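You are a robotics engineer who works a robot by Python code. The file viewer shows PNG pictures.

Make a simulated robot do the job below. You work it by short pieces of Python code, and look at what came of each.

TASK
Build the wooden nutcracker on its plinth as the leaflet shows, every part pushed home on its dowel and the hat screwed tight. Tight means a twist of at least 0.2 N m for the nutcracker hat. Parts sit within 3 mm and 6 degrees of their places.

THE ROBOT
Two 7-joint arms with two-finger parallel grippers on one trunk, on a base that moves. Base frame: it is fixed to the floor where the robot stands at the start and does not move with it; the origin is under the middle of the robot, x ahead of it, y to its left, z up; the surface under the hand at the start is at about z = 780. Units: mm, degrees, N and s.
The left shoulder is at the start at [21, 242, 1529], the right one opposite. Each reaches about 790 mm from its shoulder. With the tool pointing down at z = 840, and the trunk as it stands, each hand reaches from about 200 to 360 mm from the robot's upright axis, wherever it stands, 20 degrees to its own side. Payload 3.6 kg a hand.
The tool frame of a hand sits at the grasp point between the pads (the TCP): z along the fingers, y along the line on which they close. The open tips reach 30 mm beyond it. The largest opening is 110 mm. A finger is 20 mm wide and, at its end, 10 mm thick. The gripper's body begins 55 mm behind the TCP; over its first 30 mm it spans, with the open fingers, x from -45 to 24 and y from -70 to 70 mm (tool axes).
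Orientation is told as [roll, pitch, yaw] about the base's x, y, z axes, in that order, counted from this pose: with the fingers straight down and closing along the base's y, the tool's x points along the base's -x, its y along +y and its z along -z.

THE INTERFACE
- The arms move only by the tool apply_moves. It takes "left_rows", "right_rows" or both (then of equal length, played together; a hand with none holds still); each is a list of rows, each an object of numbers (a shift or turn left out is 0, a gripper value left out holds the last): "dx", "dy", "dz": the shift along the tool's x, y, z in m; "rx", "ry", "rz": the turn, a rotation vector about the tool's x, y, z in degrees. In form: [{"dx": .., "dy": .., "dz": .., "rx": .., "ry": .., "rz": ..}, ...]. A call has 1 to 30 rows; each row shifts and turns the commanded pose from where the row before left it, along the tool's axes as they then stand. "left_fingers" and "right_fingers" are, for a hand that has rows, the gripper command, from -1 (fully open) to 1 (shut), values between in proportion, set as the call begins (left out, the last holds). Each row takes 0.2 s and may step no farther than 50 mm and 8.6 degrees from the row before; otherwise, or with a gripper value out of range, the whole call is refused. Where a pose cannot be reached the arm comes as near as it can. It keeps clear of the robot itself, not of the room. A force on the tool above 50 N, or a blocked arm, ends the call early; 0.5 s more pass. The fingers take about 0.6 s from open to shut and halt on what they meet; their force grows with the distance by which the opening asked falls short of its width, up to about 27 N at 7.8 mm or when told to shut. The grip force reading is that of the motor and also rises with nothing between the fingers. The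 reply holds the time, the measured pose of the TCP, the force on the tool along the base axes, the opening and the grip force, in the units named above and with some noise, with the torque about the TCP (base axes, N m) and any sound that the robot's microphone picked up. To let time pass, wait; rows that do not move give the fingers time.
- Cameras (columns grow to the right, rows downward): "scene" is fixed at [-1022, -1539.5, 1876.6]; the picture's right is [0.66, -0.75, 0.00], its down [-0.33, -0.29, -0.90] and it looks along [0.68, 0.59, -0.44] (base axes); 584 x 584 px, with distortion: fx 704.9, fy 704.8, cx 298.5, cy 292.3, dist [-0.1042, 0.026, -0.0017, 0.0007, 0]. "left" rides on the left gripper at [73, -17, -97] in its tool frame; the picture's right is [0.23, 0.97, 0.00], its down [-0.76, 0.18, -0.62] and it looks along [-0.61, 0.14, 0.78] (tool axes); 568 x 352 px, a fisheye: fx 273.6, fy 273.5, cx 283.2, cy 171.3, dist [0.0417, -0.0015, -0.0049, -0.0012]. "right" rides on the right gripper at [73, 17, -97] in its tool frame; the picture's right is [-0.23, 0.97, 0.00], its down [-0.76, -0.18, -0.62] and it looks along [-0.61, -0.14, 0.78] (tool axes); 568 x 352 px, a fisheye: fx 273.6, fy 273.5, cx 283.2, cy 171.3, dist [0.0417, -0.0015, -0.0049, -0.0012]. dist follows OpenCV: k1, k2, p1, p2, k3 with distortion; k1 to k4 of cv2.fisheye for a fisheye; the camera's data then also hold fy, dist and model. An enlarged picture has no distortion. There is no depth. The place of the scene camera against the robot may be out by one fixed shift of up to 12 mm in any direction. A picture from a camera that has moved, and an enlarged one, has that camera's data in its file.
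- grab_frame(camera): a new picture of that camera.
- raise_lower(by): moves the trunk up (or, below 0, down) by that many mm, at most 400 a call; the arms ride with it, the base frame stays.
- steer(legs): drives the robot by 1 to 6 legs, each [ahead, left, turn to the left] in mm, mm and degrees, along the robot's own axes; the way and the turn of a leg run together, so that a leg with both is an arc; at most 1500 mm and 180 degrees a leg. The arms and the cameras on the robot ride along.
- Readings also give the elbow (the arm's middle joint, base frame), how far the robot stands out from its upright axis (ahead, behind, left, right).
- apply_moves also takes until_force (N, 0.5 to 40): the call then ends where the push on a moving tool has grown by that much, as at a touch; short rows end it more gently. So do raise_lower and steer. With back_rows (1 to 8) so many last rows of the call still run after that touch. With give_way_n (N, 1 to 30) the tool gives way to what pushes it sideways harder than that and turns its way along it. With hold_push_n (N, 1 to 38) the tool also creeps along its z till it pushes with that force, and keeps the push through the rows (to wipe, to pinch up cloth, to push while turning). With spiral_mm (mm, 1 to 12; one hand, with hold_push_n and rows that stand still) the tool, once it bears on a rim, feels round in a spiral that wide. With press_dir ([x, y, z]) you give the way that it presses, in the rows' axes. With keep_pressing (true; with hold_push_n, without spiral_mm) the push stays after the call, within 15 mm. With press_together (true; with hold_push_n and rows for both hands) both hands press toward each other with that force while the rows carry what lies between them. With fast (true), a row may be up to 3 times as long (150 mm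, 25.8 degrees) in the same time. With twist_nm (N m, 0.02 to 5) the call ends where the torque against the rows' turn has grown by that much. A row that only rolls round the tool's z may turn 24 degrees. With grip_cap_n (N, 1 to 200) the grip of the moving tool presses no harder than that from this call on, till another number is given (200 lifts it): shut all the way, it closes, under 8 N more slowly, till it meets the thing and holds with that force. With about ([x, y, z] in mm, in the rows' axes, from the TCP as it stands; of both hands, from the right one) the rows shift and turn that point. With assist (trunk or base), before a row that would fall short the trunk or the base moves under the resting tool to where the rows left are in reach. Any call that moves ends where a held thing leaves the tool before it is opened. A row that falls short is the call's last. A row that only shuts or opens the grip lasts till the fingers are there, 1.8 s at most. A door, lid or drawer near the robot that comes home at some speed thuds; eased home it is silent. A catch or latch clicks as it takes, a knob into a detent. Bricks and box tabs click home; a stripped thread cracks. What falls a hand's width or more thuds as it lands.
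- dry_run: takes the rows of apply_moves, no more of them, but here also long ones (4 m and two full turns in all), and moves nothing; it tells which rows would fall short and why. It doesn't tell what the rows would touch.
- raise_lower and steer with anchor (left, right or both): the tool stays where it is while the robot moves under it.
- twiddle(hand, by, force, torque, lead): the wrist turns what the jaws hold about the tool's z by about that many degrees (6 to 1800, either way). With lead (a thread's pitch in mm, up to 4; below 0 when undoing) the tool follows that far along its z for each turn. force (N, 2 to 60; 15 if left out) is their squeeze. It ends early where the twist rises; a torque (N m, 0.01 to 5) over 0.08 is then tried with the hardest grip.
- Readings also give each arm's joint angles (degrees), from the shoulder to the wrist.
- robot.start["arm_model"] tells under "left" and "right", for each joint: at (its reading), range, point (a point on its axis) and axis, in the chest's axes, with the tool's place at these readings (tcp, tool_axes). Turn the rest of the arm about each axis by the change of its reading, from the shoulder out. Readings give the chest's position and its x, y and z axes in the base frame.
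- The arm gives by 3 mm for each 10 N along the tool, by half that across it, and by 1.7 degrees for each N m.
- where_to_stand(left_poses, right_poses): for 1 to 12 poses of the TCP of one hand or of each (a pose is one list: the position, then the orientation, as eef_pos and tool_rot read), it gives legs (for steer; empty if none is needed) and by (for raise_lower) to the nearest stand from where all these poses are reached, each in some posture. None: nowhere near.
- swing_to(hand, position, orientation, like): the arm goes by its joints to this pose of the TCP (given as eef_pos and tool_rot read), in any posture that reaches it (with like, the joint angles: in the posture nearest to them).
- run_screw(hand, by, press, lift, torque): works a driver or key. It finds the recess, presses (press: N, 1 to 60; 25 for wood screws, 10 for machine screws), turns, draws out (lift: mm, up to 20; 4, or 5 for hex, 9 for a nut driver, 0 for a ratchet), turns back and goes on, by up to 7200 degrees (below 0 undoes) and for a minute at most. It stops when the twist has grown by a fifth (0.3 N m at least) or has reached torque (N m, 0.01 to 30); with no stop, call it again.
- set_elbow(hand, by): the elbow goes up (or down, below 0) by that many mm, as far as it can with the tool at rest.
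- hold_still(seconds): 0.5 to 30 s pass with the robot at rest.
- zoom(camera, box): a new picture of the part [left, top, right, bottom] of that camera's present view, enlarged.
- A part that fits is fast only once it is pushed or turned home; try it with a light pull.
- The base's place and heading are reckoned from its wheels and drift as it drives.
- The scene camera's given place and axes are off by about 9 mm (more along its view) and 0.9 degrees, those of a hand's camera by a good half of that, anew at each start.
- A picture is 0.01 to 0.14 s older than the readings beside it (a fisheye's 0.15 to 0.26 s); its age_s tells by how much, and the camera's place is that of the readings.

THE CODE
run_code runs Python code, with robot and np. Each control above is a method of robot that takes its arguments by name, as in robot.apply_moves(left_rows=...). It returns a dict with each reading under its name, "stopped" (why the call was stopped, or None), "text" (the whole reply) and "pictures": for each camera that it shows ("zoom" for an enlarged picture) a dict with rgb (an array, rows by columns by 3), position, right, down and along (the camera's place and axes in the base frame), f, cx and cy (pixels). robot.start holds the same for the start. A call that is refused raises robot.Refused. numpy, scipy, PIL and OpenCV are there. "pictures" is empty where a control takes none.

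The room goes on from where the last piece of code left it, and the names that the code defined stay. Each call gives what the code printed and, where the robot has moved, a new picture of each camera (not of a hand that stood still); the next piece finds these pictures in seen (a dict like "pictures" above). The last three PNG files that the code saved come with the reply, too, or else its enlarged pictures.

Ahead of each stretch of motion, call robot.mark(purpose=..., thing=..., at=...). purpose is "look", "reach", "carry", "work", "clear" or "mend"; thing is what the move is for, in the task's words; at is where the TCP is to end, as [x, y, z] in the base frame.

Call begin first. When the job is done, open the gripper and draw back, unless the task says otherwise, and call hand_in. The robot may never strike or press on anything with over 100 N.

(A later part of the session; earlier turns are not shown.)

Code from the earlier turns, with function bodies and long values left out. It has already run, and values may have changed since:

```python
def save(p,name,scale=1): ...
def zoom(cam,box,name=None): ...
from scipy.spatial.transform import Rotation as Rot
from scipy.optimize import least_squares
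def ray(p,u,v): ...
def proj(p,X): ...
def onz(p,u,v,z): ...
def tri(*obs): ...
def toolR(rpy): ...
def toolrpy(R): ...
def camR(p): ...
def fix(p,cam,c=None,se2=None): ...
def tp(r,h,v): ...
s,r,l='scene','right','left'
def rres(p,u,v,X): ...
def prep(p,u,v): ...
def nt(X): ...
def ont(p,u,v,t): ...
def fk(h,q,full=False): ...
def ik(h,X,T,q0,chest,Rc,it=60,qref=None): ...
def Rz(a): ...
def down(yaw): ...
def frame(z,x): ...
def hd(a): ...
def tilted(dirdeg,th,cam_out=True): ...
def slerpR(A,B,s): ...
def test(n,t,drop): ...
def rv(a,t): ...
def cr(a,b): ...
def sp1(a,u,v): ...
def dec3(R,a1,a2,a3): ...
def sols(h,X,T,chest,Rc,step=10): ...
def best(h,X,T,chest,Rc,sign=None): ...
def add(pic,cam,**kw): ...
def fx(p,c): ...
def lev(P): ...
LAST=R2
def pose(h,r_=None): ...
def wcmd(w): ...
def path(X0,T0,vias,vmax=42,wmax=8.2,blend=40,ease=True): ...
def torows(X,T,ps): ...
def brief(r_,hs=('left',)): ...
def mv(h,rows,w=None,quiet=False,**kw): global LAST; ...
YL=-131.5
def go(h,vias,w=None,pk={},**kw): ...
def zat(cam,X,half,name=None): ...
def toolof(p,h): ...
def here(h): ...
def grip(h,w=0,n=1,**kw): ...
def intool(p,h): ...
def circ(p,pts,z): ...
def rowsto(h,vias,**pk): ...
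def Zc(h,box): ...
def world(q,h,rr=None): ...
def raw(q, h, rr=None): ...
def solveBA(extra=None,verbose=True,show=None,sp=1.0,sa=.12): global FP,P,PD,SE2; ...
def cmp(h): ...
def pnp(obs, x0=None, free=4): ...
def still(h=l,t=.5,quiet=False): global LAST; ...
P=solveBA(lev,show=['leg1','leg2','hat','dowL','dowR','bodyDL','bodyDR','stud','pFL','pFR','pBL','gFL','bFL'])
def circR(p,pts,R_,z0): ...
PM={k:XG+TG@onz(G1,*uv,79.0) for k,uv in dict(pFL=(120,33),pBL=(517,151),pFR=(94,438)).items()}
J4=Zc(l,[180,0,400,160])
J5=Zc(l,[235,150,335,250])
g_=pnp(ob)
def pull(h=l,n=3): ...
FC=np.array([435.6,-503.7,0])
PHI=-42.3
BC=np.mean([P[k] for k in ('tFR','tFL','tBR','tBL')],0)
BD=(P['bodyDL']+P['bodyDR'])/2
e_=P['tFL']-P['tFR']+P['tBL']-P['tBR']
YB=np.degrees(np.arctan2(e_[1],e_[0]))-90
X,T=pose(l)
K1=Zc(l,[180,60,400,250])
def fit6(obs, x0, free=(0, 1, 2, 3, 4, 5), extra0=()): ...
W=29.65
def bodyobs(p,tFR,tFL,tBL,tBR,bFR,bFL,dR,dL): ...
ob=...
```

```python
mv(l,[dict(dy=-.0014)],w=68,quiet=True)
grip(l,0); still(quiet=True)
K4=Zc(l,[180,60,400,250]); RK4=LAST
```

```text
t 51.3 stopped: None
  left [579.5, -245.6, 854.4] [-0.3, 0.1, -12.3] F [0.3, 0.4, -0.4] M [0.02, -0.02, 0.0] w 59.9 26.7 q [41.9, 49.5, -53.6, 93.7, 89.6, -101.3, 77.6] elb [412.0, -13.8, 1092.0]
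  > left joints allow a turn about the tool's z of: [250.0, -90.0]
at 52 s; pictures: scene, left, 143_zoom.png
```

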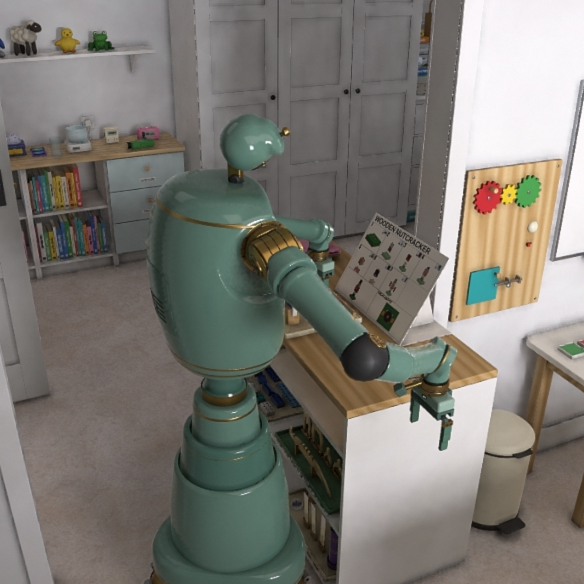

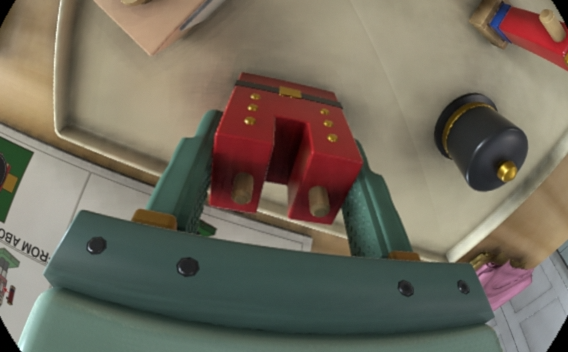

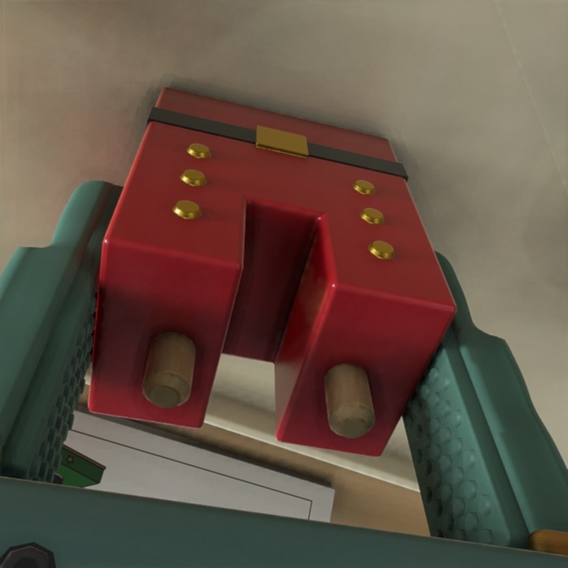

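```python
ob=bodyobs(K4,(104,240),(457,309),(381,457),(89,412),(164,87),(390,140),(165,391),(350,423))
xb=fit6(ob,[0,0,-5,0,0,0],extra0=[19.75,76,16,12])
X,T=pose(l)
robot.mark(purpose='carry',thing='body',at=[435.6,-503.7,950])
go(l,[([X[0],X[1],1000],down(YB),60),([FC[0],FC[1],1015],down(PHI),35),([FC[0],FC[1],972],down(PHI))],pk=dict(vmax=42))
still()
L1=Zc(l,[200,0,380,130]); RL1=LAST; L2=Zc(l,[250,25,330,105])
```

```text
pose [-1.54 -0.04 -4.85 -0.36 -0.09 -0.37] extra [19.47 74.67 15.9  11.1 ] res [0.1 0.  0.2 0.1 0.1 0.1 0.2 0.2]
t 54.9 stopped: None
  left [434.2, -505.6, 973.3] [0.0, 0.1, -42.2] F [0.0, -0.2, -0.4] M [0.01, 0.0, 0.03] w 59.9 27.1 q [65.4, 14.3, -71.6, 98.6, 109.0, -129.5, 104.4] elb [459.0, -222.5, 1110.7]
  > left joints allow a turn about the tool's z of: [290.0, -70.0]
t 55.4 stopped: None
  left [434.3, -505.3, 973.3] [0.0, 0.1, -42.2] F [-0.3, -0.6, -1.6] M [-0.05, 0.0, -0.03] w 59.9 27.4 q [65.4, 14.3, -71.7, 98.6, 109.0, -129.5, 104.5] elb [459.0, -222.5, 1110.7]
at 55 s; pictures: scene, left, 148_zoom.png, 149_zoom.png
```

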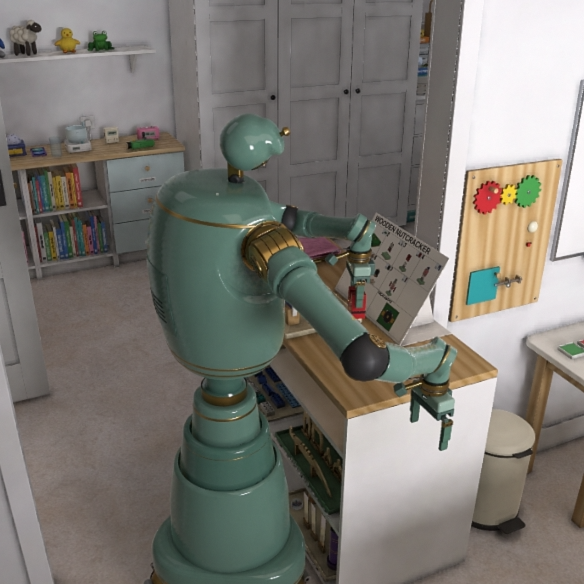

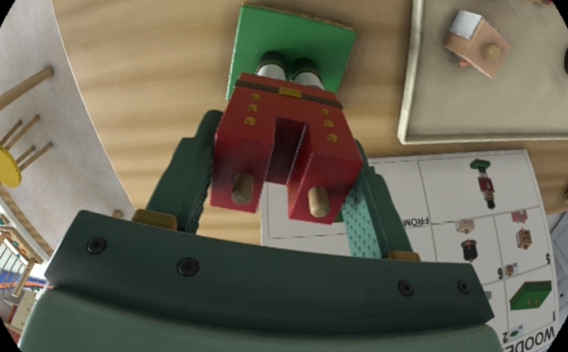

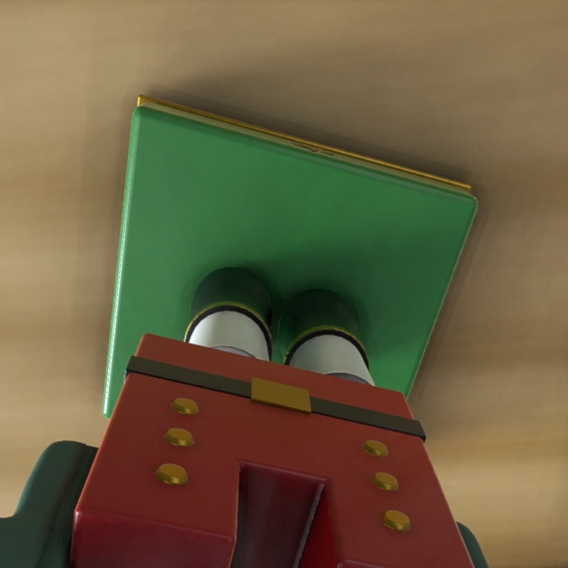

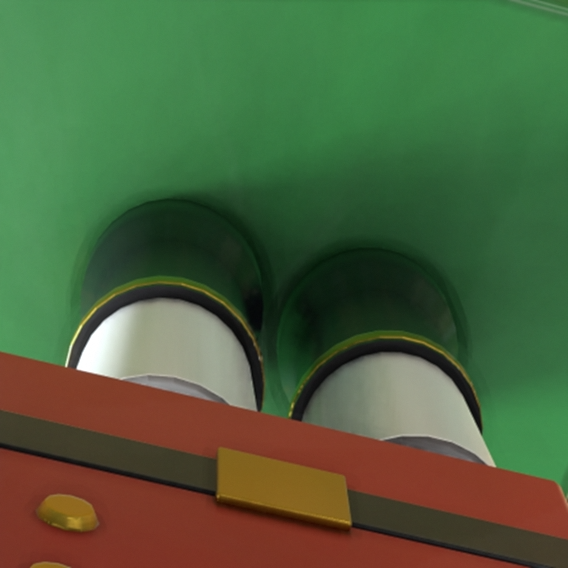

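```python
PM['pBR']=PM['pFR']+PM['pBL']-PM['pFL']; PM['legL']=PM['dowL']+[0,0,802.8+89.2-818.2]
ob=[(L1,133,111,PM['pFR']),(L1,478,201,PM['pFL']),(L1,104,417,PM['pBR'])]
g_=pnp(ob); print(g_(PM['legL']),g_(PM['legR']),g_(PM['pFL']))
def cfix(p,pts,R_,z,c0=(0,0)):
    Q=np.array([onz(p,u,v,z)[:2] for u,v in pts]); so=least_squares(lambda x:np.linalg.norm(Q-x,axis=1)-R_,np.array(c0,float)+1e-3); return so.x,round(float(np.abs(so.fun).max()),2)
for zp in (169,170.5,172):
    print(zp,'feet',cfix(L2,[(173,198),(130,210),(97,245),(216,210),(250,244)],13.7,zp,(0,-15)),cfix(L2,[(366,247),(322,259),(288,295),(410,259),(446,296)],13.7,zp,(0,15)),
      'rims',cfix(L2,[(160,375),(122,379),(190,381),(226,402)],13,zp-76,(0,-15)),cfix(L2,[(420,436),(382,440),(455,444),(490,465)],13,zp-76,(0,15)))
for z in (69,70,71): print(z,onz(L1,145,334,z),onz(L1,403,392,z),onz(K4,164,87,z),onz(K4,390,140,z))
L3=Zc(l,[435,0,520,85])
```

```text
shift [ 4.01  0.89  2.76 -0.07] res [0.65 0.45 0.53]
[-0.53 20.5  78.59] [-0.67 -9.34 78.51] [ 48.49  58.67 167.93]
169 feet (array([-1.6 , -8.75]), 0.13) (array([-1.43, 21.01]), 0.16) rims (array([-1.3 , -9.03]), 0.04) (array([-1.16, 21.34]), 0.08)
170.5 feet (array([-1.94, -8.72]), 0.1) (array([-1.76, 21.21]), 0.16) rims (array([-1.79, -8.97]), 0.04) (array([-1.65, 21.65]), 0.09)
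172 feet (array([-2.27, -8.7 ]), 0.08) (array([-2.09, 21.41]), 0.19) rims (array([-2.28, -8.9 ]), 0.03) (array([-2.13, 21.96]), 0.1)
69 [ 17.88 -29.27  69.  ] [18.45 29.14 69.  ] [ 18.1  -29.29  69.  ] [18.13 29.77 69.  ]
70 [ 17.54 -29.35  70.  ] [18.11 29.43 70.  ] [ 17.76 -29.37  70.  ] [17.79 30.07 70.  ]
71 [ 17.2  -29.42  71.  ] [17.77 29.71 71.  ] [ 17.42 -29.44  71.  ] [17.44 30.36 71.  ]
at 55 s; pictures: 151_zoom.png
```

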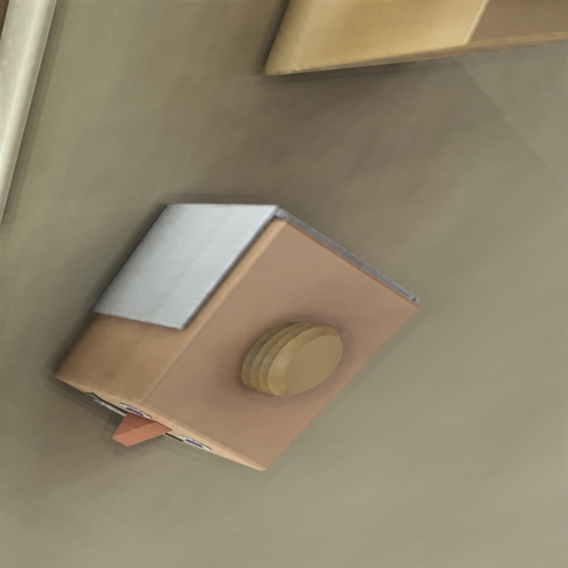

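```python
add(raw(L3,l,RL1),l,stud=(313,365),h3=(141,402),h4=(264,471),hBa=(284,221),hBb=(419,307),h2=(54,374),nose=(111,438),b2=(265,74))
mv(l,[dict(dx=.0003,dy=.004,dz=.003),dict(dx=.0001,dy=.002,dz=.003)],quiet=True); still()
M1=Zc(l,[200,0,380,130]); RM1=LAST; M2=Zc(l,[250,25,330,105])
```

```text
t 56.6 stopped: None
  left [439.3, -502.8, 966.4] [0.0, 0.1, -42.2] F [-0.6, 0.8, -0.6] M [0.0, 0.0, 0.02] w 59.9 27.0 q [64.5, 14.9, -71.2, 98.2, 107.8, -129.0, 102.9] elb [454.0, -216.2, 1107.0]
at 57 s; pictures: scene, left, 154_zoom.png, 155_zoom.png
```

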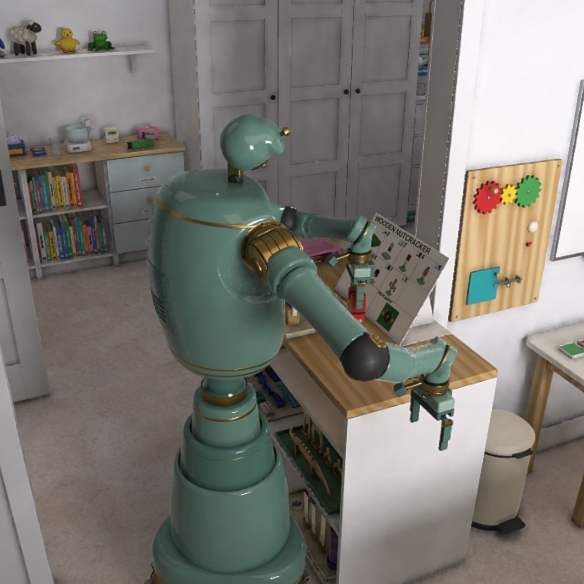

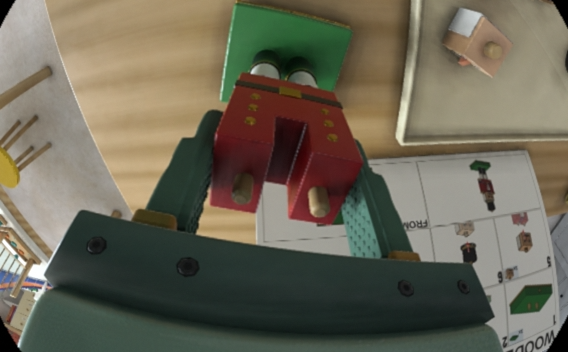

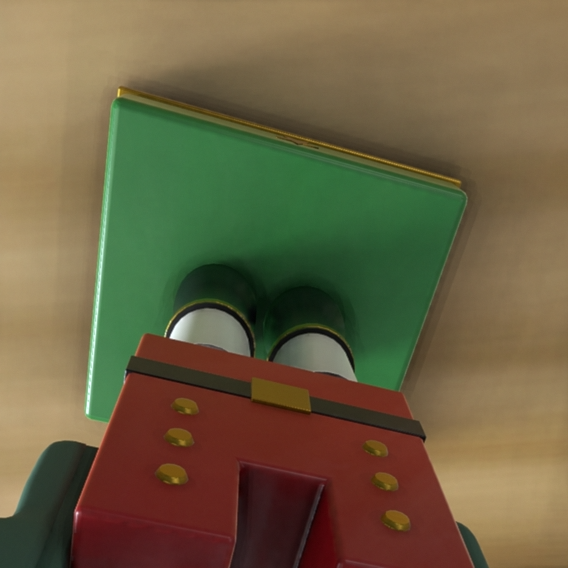

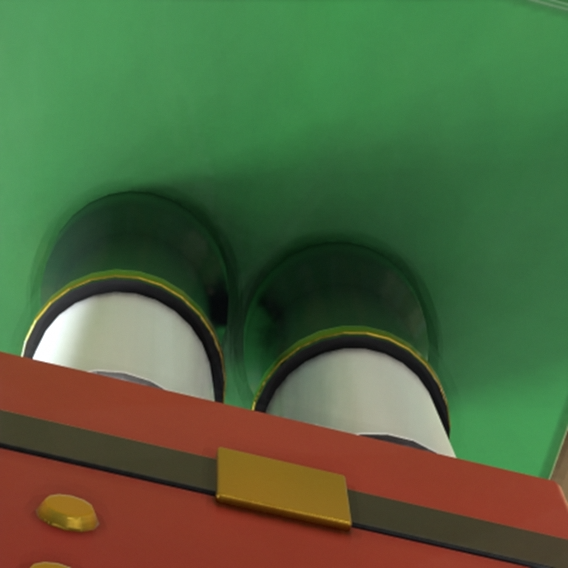

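```python
ob=[(M1,114,102,PM['pFR']),(M1,468,196,PM['pFL']),(M1,86,416,PM['pBR'])]
g_=pnp(ob); print(g_(PM['legL']),g_(PM['legR']),g_(PM['pFL']))
for zp in (162,163.5):
    print(zp,'feet',cfix(M2,[(135,190),(92,201),(57,237),(178,201),(213,235)],13.7,zp,(0,-15)),cfix(M2,[(334,242),(290,254),(256,290),(378,253),(415,290)],13.7,zp,(0,15)),
      'rims',cfix(M2,[(115,371),(88,371),(140,377),(166,389)],13,zp-76,(0,-15)),cfix(M2,[(385,433),(358,433),(410,439),(437,451)],13,zp-76,(0,15)))
```

```text
shift [ 4.51  0.38  1.28 -0.39] res [0.61 0.41 0.48]
[ 0.6  15.16 73.17] [  0.63 -14.68  73.1 ] [ 49.41  53.6  162.51]
162 feet (array([ -0.13, -14.47]), 0.13) (array([-0.2 , 15.42]), 0.12) rims (array([  0.27, -14.58]), 0.02) (array([ 0.5 , 15.46]), 0.07)
163.5 feet (array([ -0.46, -14.48]), 0.1) (array([-0.54, 15.59]), 0.11) rims (array([ -0.23, -14.55]), 0.02) (array([-0.  , 15.73]), 0.08)
at 57 s; pictures: none, as the robot has not moved
```

```python
X0_,T0_=pose(l)
robot.mark(purpose='work',thing='body',at=[438,-501.5,950])
mv(l,[dict(dx=.0018,dy=.0002,dz=.001)],quiet=True); print(T0_.T@(pose(l)[0]-X0_))
mv(l,[{}]*3,hold_push_n=18,spiral_mm=3); print(T0_.T@(pose(l)[0]-X0_))
N1=Zc(l,[200,0,380,130]); RN1=LAST; N2=Zc(l,[250,25,330,105])
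```

```text
[1.61 0.29 0.3 ]
t 74.9 stopped: None
  left [439.2, -501.8, 952.0] [0.2, 0.1, -41.6] F [-1.3, 6.6, 9.2] M [0.34, 0.05, -0.05] w 59.9 26.8 q [64.8, 15.0, -74.0, 96.7, 104.8, -124.4, 100.5] elb [457.5, -213.7, 1106.7]
  > left joints allow a turn about the tool's z of: [280.0, -80.0]
  > the left tool went since the first touch: [1.3, -1.7, 0.3]
[ 0.72  0.67 14.4 ]
at 75 s; pictures: scene, left, 159_zoom.png, 160_zoom.png
```

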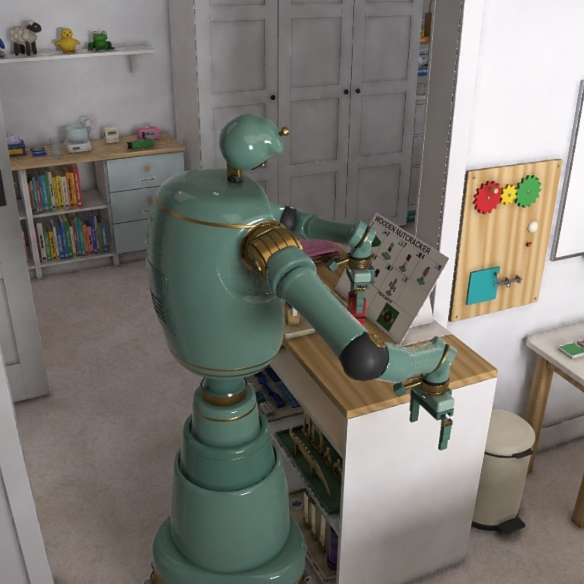

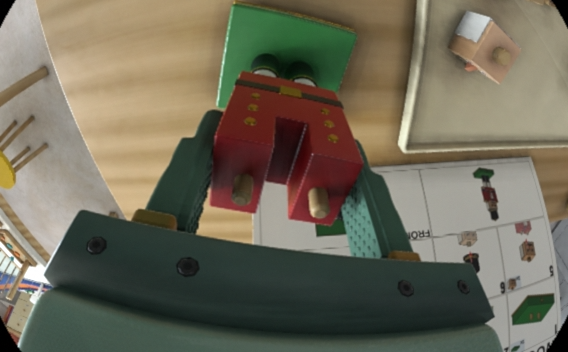

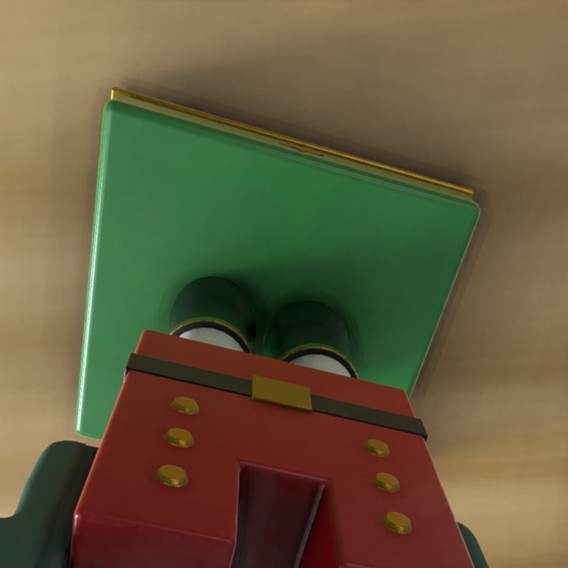

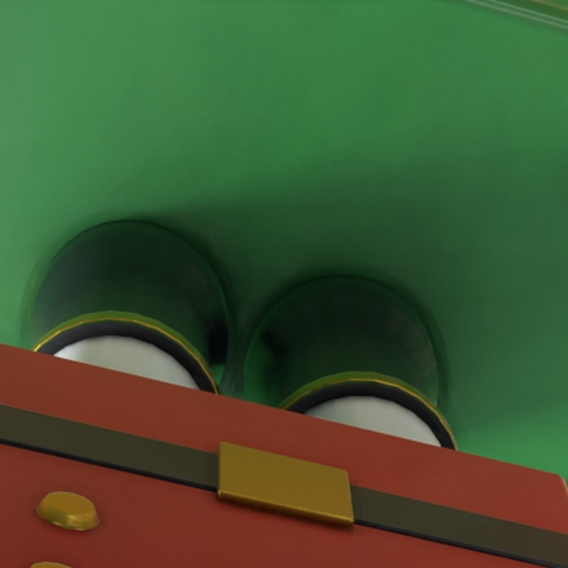

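```python
ob=[(N1,106,105,PM['pFR']),(N1,481,209,PM['pFL']),(N1,77,433,PM['pBR'])]
g_=pnp(ob); print(g_(PM['legL']),g_(PM['legR']),g_(PM['pFL']))
mv(l,[dict(dy=.0006,dx=.0006,dz=.002)]+[dict(dz=.002)]*5,until_force=18)
N3=Zc(l,[200,0,380,130]); RN3=LAST
```

```text
shift [ 4.9   1.68  2.49 -0.35] res [0.77 0.53 0.64]
[ 0.33 15.53 57.62] [  0.65 -14.31  57.44] [ 48.75  54.13 147.1 ]
t 76.5 stopped: None
  left [441.2, -503.8, 945.3] [0.2, -0.2, -42.1] F [3.2, 6.5, 20.0] M [0.05, -0.04, -0.04] w 59.7 27.1 q [63.8, 15.0, -73.9, 96.1, 102.9, -123.5, 98.7] elb [454.2, -215.4, 1104.2]
  > left joints allow a turn about the tool's z of: [280.0, -80.0]
at 77 s; pictures: scene, left, 163_zoom.png
```

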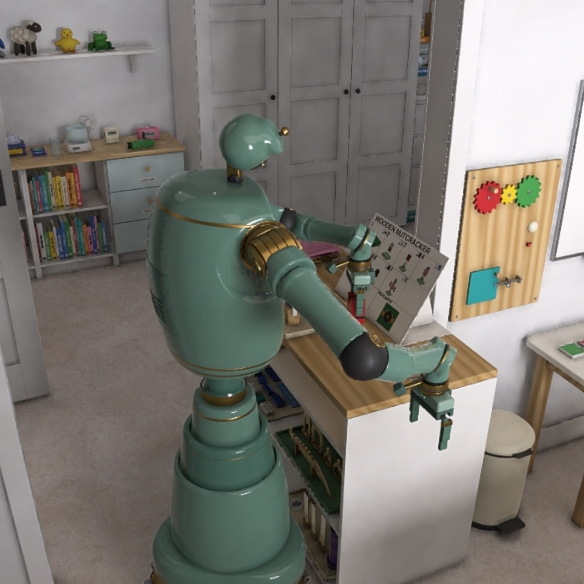

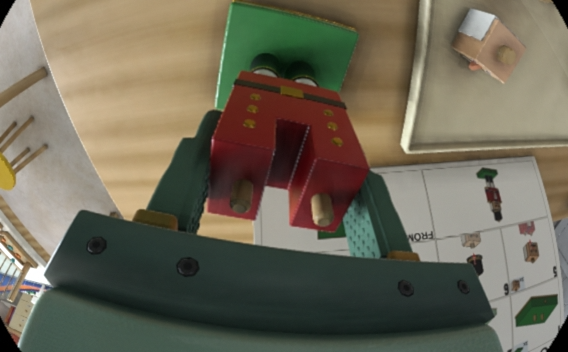

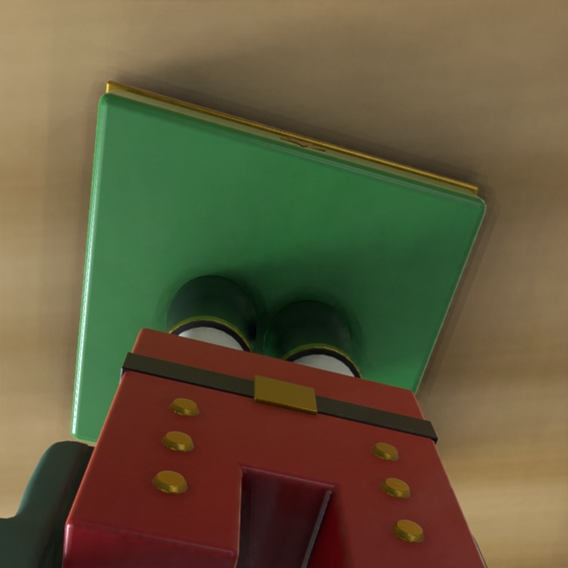

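```python
ob=[(N3,101,98,PM['pFR']),(N3,487,205,PM['pFL']),(N3,73,436,PM['pBR'])]
g_=pnp(ob); print(g_(PM['legL']),g_(PM['legR']),g_(PM['pFL']))
ZS=zoom('scene',[335,285,385,335])
N4=Zc(l,[180,60,400,250]); N5=Zc(l,[245,45,325,125])
```

```text
shift [ 5.77  0.21  1.87 -0.72] res [0.6  0.41 0.5 ]
[ 1.73 15.08 51.53] [  1.98 -14.76  51.35] [ 50.72  53.57 140.74]
at 77 s; pictures: 165_zoom.png, 166_zoom.png, 167_zoom.png
```

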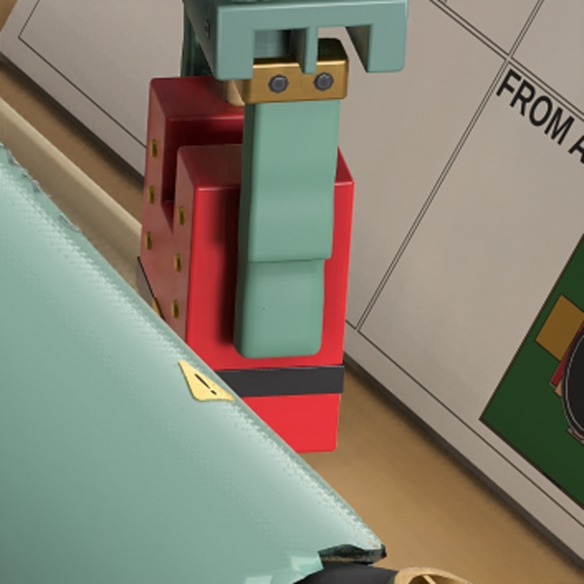

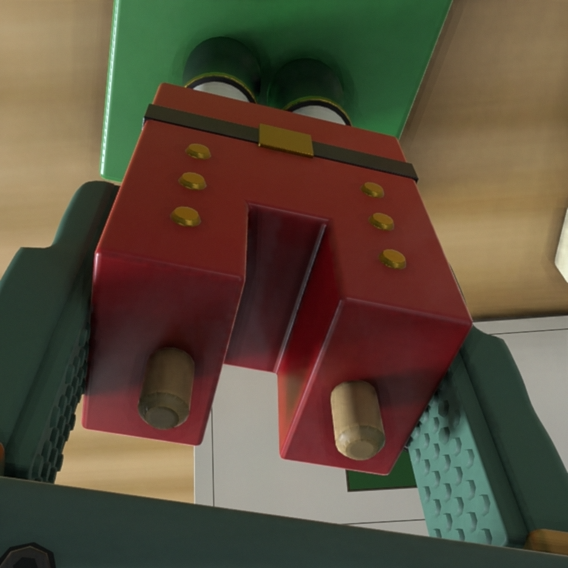

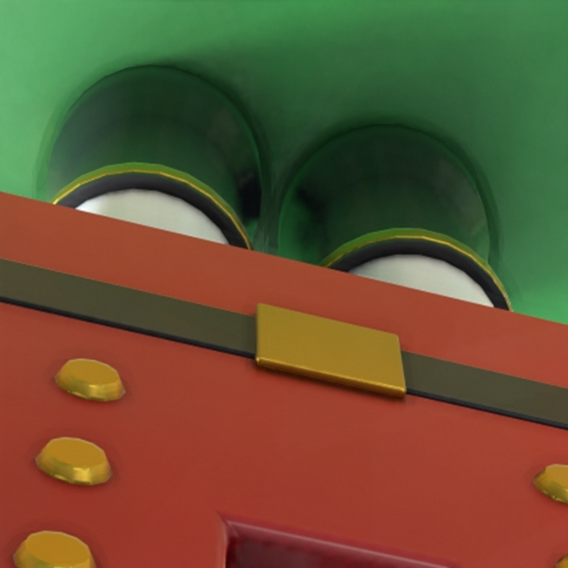

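```python
ob=bodyobs(N4,(94,252),(473,323),(388,475),(82,427),(161,82),(396,137),(162,411),(360,445))
xb2=fit6(ob,[0,0,-5,0,0,0],extra0=[19.75,76,16,12])
Rm=Rot.from_rotvec(np.radians(xb2[3:6])).as_matrix(); print('bottom centre',xb2[:3]+Rm@[0,0,xb2[7]])
for zp in (139.5,141,142.5):
    print(zp,'feet',cfix(N5,[(157,64),(110,76),(70,116),(204,76),(243,116)],13.7,zp,(0,-15)),cfix(N5,[(386,123),(338,135),(298,177),(434,135),(474,177)],13.7,zp,(0,15)))
# the leg's own length, from the look at the second leg when it was home
print('leg top (rim) from dowel tip -11.0:', cfix(J5,[(118,145),(435,112),(270,-1),(150,207),(380,212)],13,2.0), circR(J5,[(335,370),(300,310),(205,281),(110,298),(300,438),(100,440),(255,461)],13,2))
```

```text
pose [  0.79  -0.12 -11.49  -0.07   0.53  -0.2 ] extra [19.35 75.76 15.99 11.21] res [0.2 0.1 0.1 0.2 0.  0.1 0.2 0.2]
bottom centre [ 1.5  -0.03 64.27]
139.5 feet (array([  1.78, -14.6 ]), 0.37) (array([ 1.74, 15.31]), 0.32)
141 feet (array([  1.42, -14.61]), 0.34) (array([ 1.38, 15.5 ]), 0.29)
142.5 feet (array([  1.06, -14.62]), 0.32) (array([ 1.03, 15.68]), 0.26)
leg top (rim) from dowel tip -11.0: (array([-0.05,  0.27]), 0.51) (array([ 85.56, -13.69, -91.58]), np.float64(1.7763568394002505e-14))
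at 77 s; pictures: none, as the robot has not moved
```

```python
mv(l,[dict(dy=.0006,dz=-.0035),dict(dy=.0004,dz=-.0025),{},{}])
pull(n=4)
N6=Zc(l,[200,0,380,130]); RN6=LAST
```

```text
t 77.4 stopped: None
  left [441.3, -503.8, 945.3] [0.2, -0.2, -42.1] F [1.8, 2.9, 5.0] M [-0.01, -0.06, -0.01] w 60.0 27.4 q [63.9, 15.2, -74.0, 96.4, 103.1, -123.5, 98.9] elb [454.2, -216.9, 1101.9]
  > left joints allow a turn about the tool's z of: [280.0, -80.0]
t 78.6 stopped: None
  left [440.1, -502.9, 945.9] [0.5, 0.3, -42.1] F [0.3, 2.7, -2.2] M [0.09, -0.07, -0.02] w 60.0 27.1 q [64.4, 15.0, -74.3, 96.1, 103.9, -123.8, 99.3] elb [454.6, -218.8, 1109.4]
  > left joints allow a turn about the tool's z of: [280.0, -80.0]
at 79 s; pictures: scene, 170_zoom.png
```

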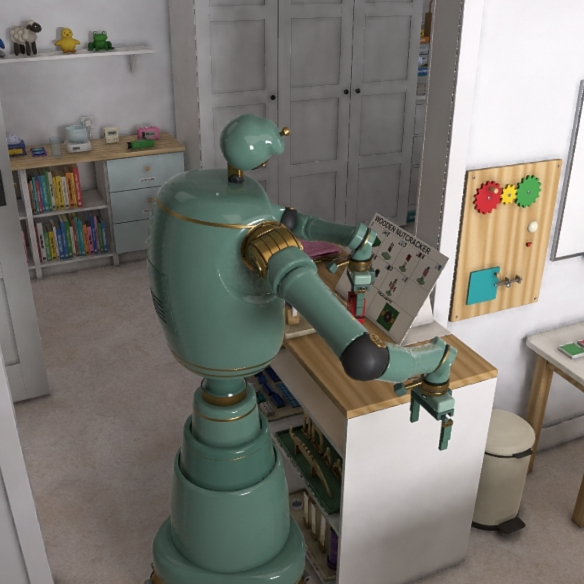

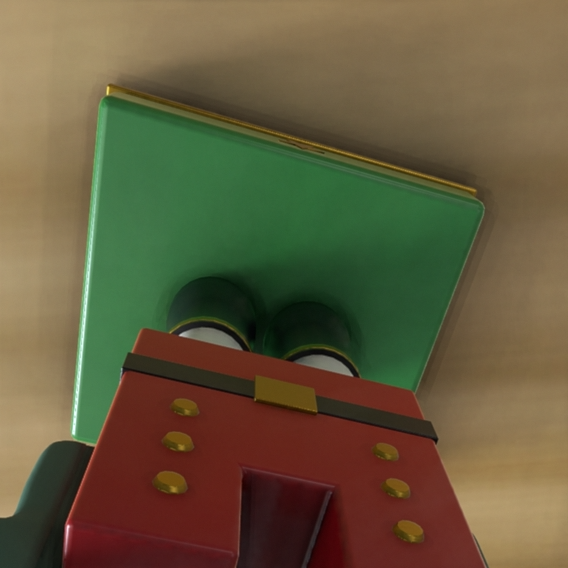

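```python
mv(l,[dict(dz=-.001),dict(dz=-.0012),{},{},{}])
N7=Zc(l,[200,0,380,130]); RN7=LAST
```

```text
t 79.6 stopped: None
  left [440.6, -502.4, 949.5] [0.5, 0.3, -42.1] F [0.7, 1.7, -2.1] M [0.1, -0.08, 0.03] w 60.0 27.0 q [64.8, 15.1, -74.4, 96.4, 104.4, -124.0, 99.6] elb [455.1, -216.5, 1110.0]
  > left joints allow a turn about the tool's z of: [280.0, -80.0]
at 80 s; pictures: scene, 173_zoom.png
```

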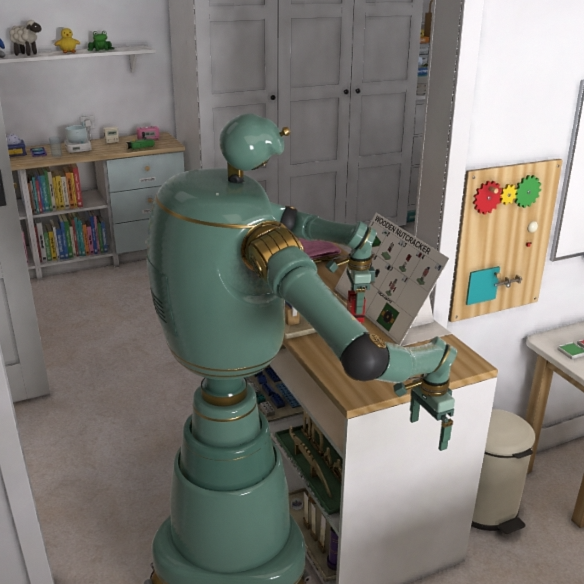

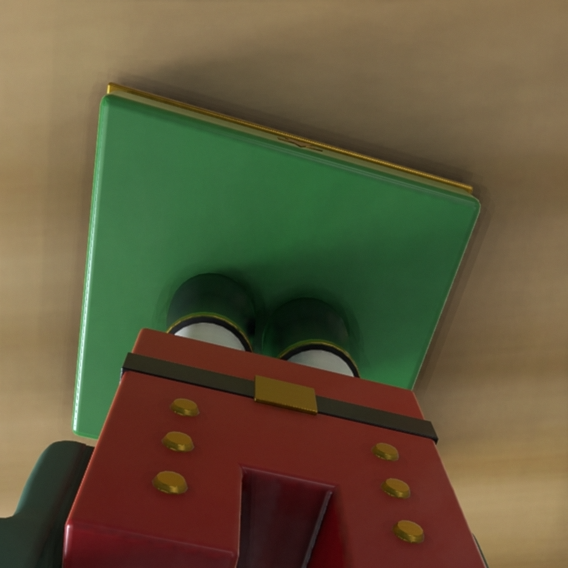

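```python
robot.mark(purpose='work',thing='body',at=[440,-502.5,986])
mv(l,[dict(dz=.003)],quiet=True)
grip(l,70,quiet=True)
mv(l,[dict(dz=-.015),dict(dz=-.022),dict(dz=-.010)],quiet=True)
grip(l,46,quiet=True); still()
O1=Zc(l,[200,30,380,200]); RO1=LAST
```

```text
t 83.0 stopped: None
  left [440.0, -503.7, 993.0] [0.1, 0.3, -42.6] F [1.0, -0.9, -0.6] M [0.01, -0.03, -0.03] w 45.9 0.1 q [71.0, 15.7, -74.4, 99.0, 113.3, -127.2, 104.1] elb [471.8, -219.3, 1137.6]
at 83 s; pictures: scene, left, 180_zoom.png
```

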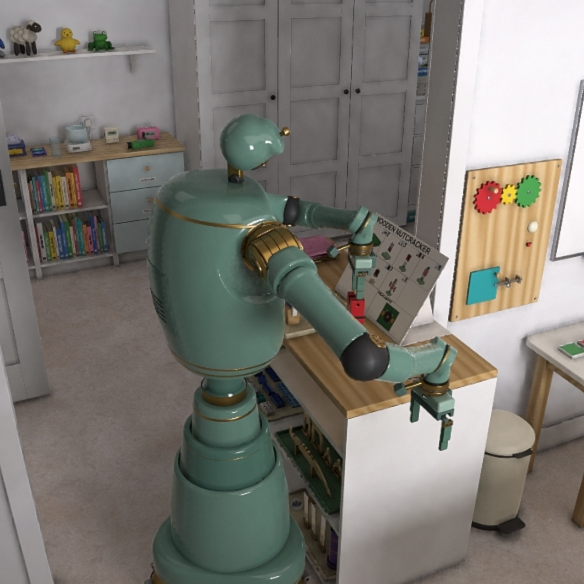

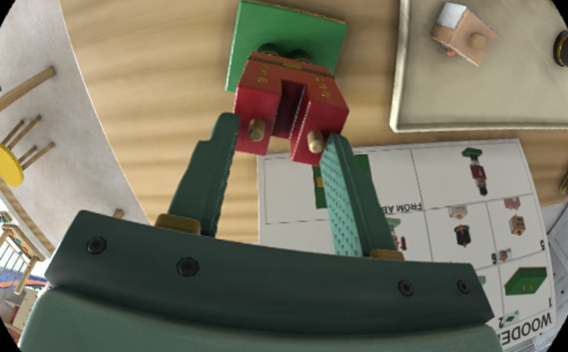

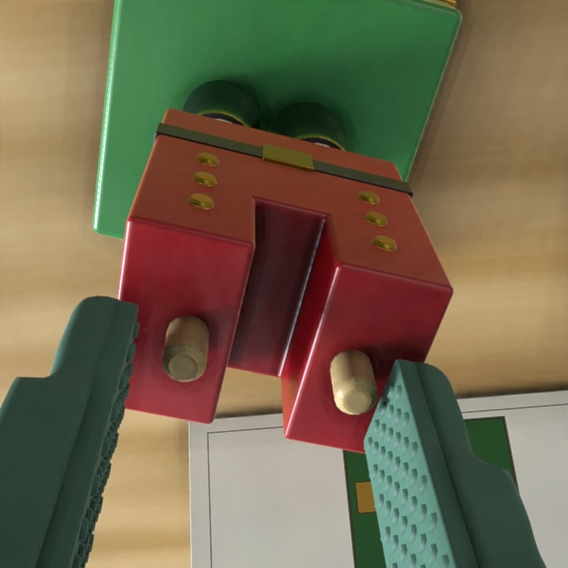

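```python
def bodytop(p,tFR,tFL,bFR,bFL,dR,dL,sBR=None,sBL=None):
    ob=[(p,*tFR,[19.4,-W,0]),(p,*tFL,[19.4,W,0]),(p,*dR,[0,-15.95,-11.2]),(p,*dL,[0,15.95,-11.2])]
    if bFR: ob+=[(p,*bFR,[19.4,-W,75.3]),(p,*bFL,[19.4,W,75.3])]
    if sBR: ob+=[(p,*sBR,[-19.4,-7.67,0]),(p,*sBL,[-19.4,7.67,0])]
    return ob
xb3=fit6(bodytop(O1,(127,217),(454,289),(167,108),(394,162),(182,367),(355,402),(213,424),(285,437)),[0,0,35,0,0,0])
mv(l,[dict(dy=float(xb3[1])/1000,dz=.003)]+[dict(dz=.003)]*7,until_force=35)
O2=Zc(l,[200,30,380,200]); RO2=LAST
```

```text
pose [ 2.03  1.71 36.8   0.19 -0.06 -0.46] extra [] res [0.4 0.3 0.4 0.7 0.1 0.2 0.3 0.2]
t 85.2 stopped: stopped in row 8 (left hand): the force on the tool changed by as much as was asked; the commanded pose now lies on the row's line, as far along as the tool got
  left [441.6, -501.8, 987.8] [0.2, -0.2, -42.5] F [-0.9, 0.0, 3.1] M [-0.06, 0.02, 0.01] w 45.9 0.0 q [70.4, 16.2, -74.6, 99.2, 111.6, -125.9, 103.0] elb [471.7, -218.5, 1133.3]
  > left joints allow a turn about the tool's z of: [290.0, -80.0]
  > stopped in row 8 (left hand): the force on the tool changed by as much as was asked; the commanded pose now lies on the row's line, as far along as the tool got
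at 85 s; pictures: scene, left, 183_zoom.png
```

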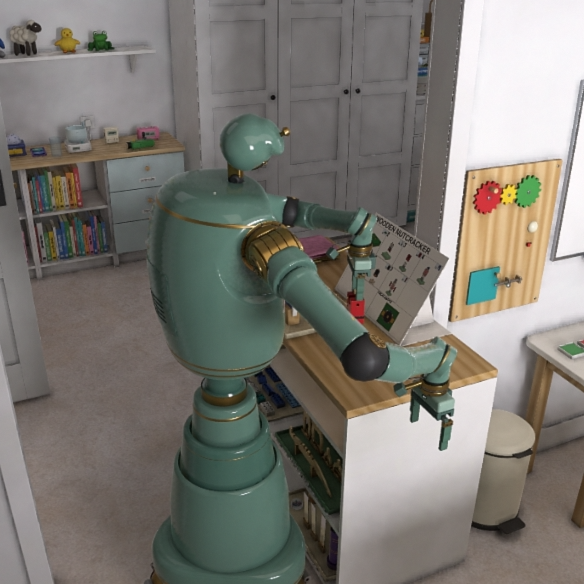

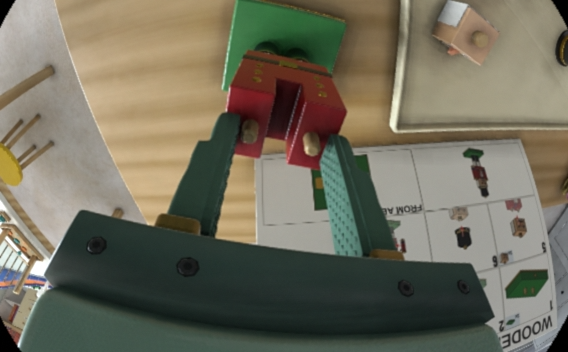

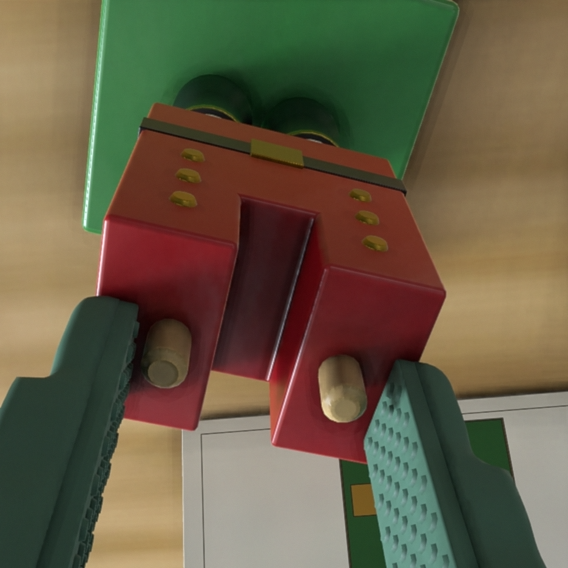

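```python
LOG=[]
def mv(h,rows,w=None,quiet=False,**kw):
    global LAST
    a={h+'_rows':rows}
    if w is not None: a[h+'_fingers']=wcmd(w)
    LAST=robot.apply_moves(**a,**kw); LOG.append(LAST['text'])
    if not quiet or 'heard' in LAST['text'] or LAST['stopped']: brief(LAST,(h,))
    return LAST
def still(h=l,t=.5,quiet=False):
    global LAST
    LAST=robot.hold_still(seconds=t); LOG.append(LAST['text'])
    if not quiet or 'heard' in LAST['text']: brief(LAST,(h,) if isinstance(h,str) else h)
    return LAST
O2b=Zc(l,[215,0,365,110]); SZ1=zoom('scene',[335,285,385,335])
mv(l,[{}]*8,hold_push_n=38)
O3=Zc(l,[215,0,365,110]); RO3=LAST; SZ2=zoom('scene',[335,285,385,335])
```

```text
t 87.1 stopped: None
  left [441.2, -501.6, 987.7] [-0.1, -0.3, -42.6] F [2.9, 3.1, 38.1] M [0.22, 0.22, -0.05] w 45.9 0.1 q [70.3, 16.2, -74.7, 98.9, 111.3, -125.6, 102.5] elb [471.7, -218.5, 1133.3]
  > left joints allow a turn about the tool's z of: [290.0, -80.0]
at 87 s; pictures: scene, 186_zoom.png, 188_zoom.png, 189_zoom.png
```

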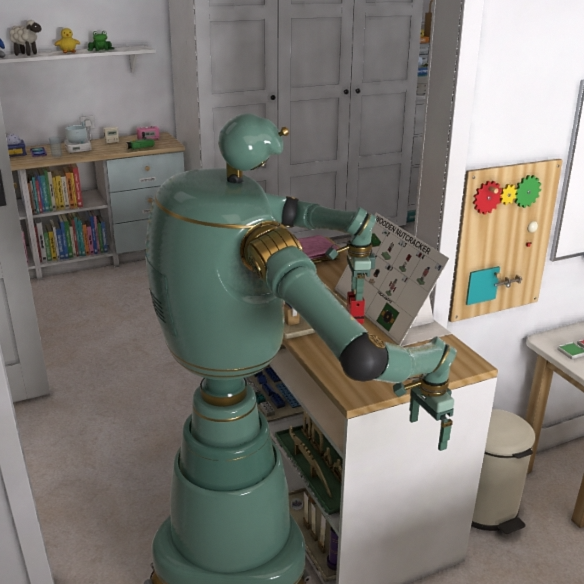

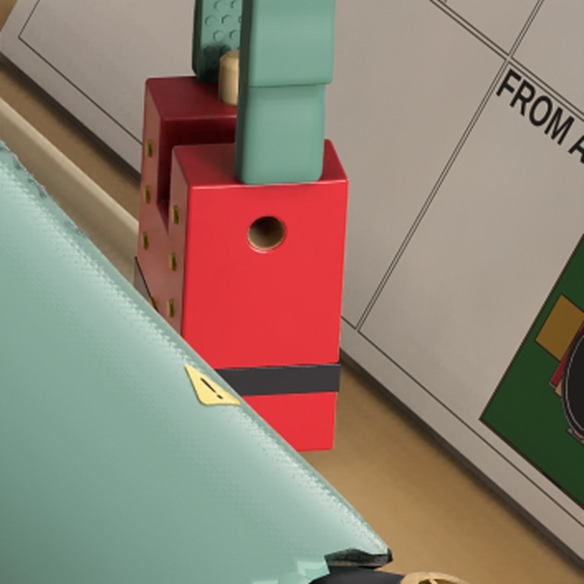

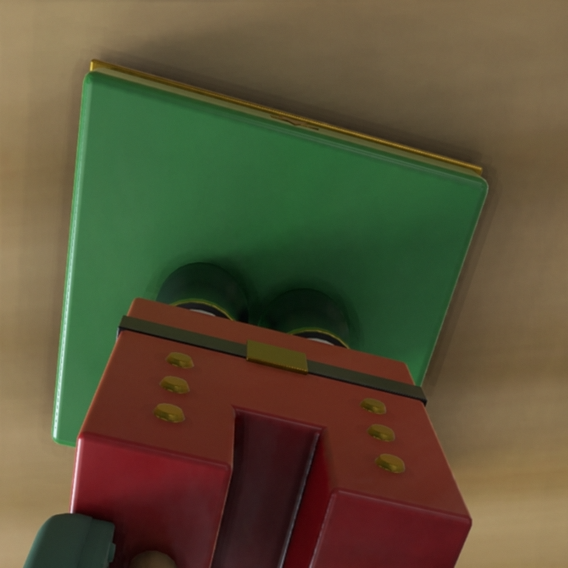

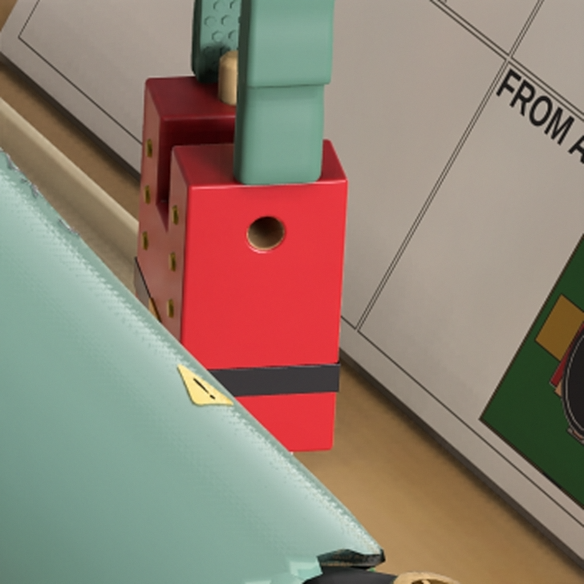

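```python
robot.mark(purpose='work',thing='body',at=[440.5,-502.5,968])
mv(l,[dict(dz=-.007),dict(dz=-.007)])
grip(l,70,quiet=True)
mv(l,[dict(dy=-.001,dz=.012),dict(dy=-.0005,dz=.010)],quiet=True)
grip(l,0,n=3)
Q1=Zc(l,[200,0,380,130]); RQ1=LAST
mv(l,[dict(dz=-.0015),dict(dz=-.0015),{},{},{}])
Q2=Zc(l,[200,0,380,130]); RQ2=LAST
```

```text
t 87.9 stopped: None
  left [441.2, -501.3, 987.9] [0.0, -0.1, -42.7] F [0.8, -1.5, 4.4] M [-0.06, -0.04, 0.02] w 45.9 0.0 q [70.8, 16.6, -75.1, 99.7, 111.6, -125.2, 103.0] elb [469.3, -212.5, 1135.2]
  > left joints allow a turn about the tool's z of: [290.0, -80.0]
t 90.7 stopped: None
  left [440.7, -502.3, 964.5] [-0.2, 0.1, -42.1] F [0.5, 0.2, 1.4] M [0.0, 0.05, -0.02] w 59.9 27.2 q [67.8, 16.0, -75.4, 97.9, 107.4, -123.1, 100.6] elb [466.1, -213.8, 1124.1]
  > left joints allow a turn about the tool's z of: [290.0, -80.0]
t 91.8 stopped: None
  left [440.1, -502.0, 967.6] [-0.1, -0.1, -42.0] F [0.5, -0.1, -0.8] M [-0.07, -0.02, 0.02] w 59.9 26.8 q [68.2, 16.2, -75.5, 98.4, 107.7, -123.2, 101.1] elb [467.0, -216.5, 1124.8]
  > left joints allow a turn about the tool's z of: [290.0, -80.0]
at 92 s; pictures: scene, left, 195_zoom.png, 197_zoom.png
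```

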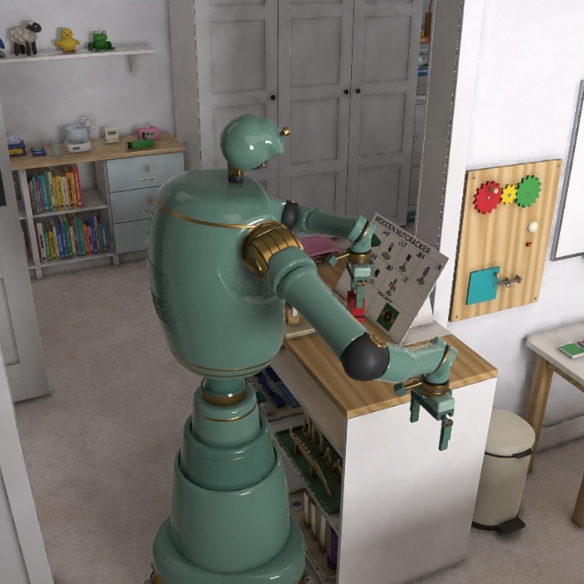

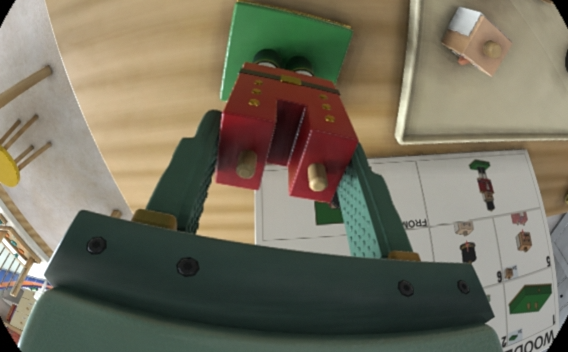

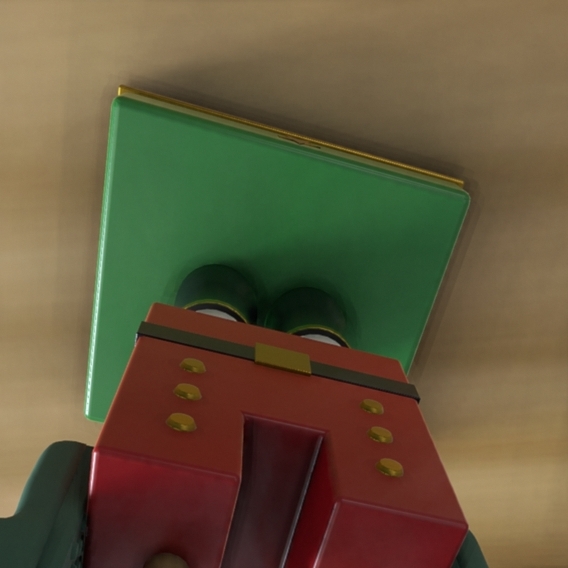

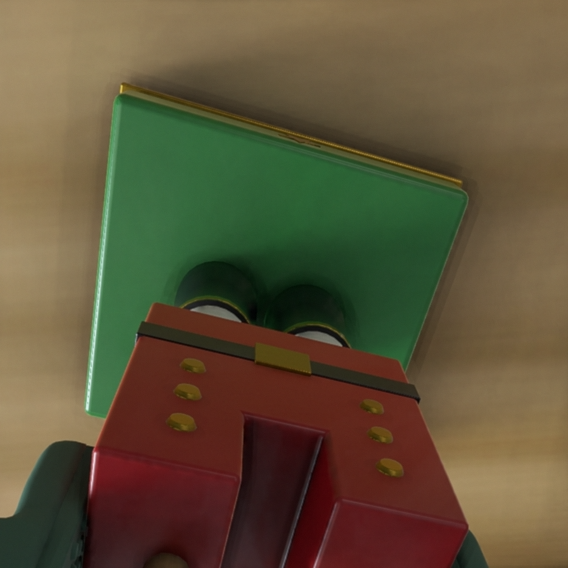

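```python
robot.mark(purpose='look',thing='joint of body and legs',at=[196,-907,842])
LAST=robot.set_elbow(hand='right',by=-140); brief(LAST,(r,l)); still(quiet=True)
SZ3=zoom('scene',[325,290,395,360]); SZ4=zoom('scene',[342,305,372,335])
```

```text
t 93.4 stopped: None
  right [194.8, -907.2, 840.8] [0.0, 0.1, -23.5] F [-0.9, 0.1, 0.1] M [0.0, 0.04, 0.01] w 109.9 0.1 q [3.0, 36.4, 6.2, 100.4, 80.4, -124.1, 44.5] elb [-66.0, -780.4, 1007.2]
  left [440.1, -502.0, 967.6] [-0.1, -0.1, -42.2] F [0.3, -0.2, -0.4] M [0.0, -0.09, -0.04] w 59.9 27.2 q [68.2, 16.2, -75.5, 98.4, 107.7, -123.2, 101.0] elb [465.3, -216.1, 1121.7]
at 94 s; pictures: scene, 201_zoom.png, 202_zoom.png
```

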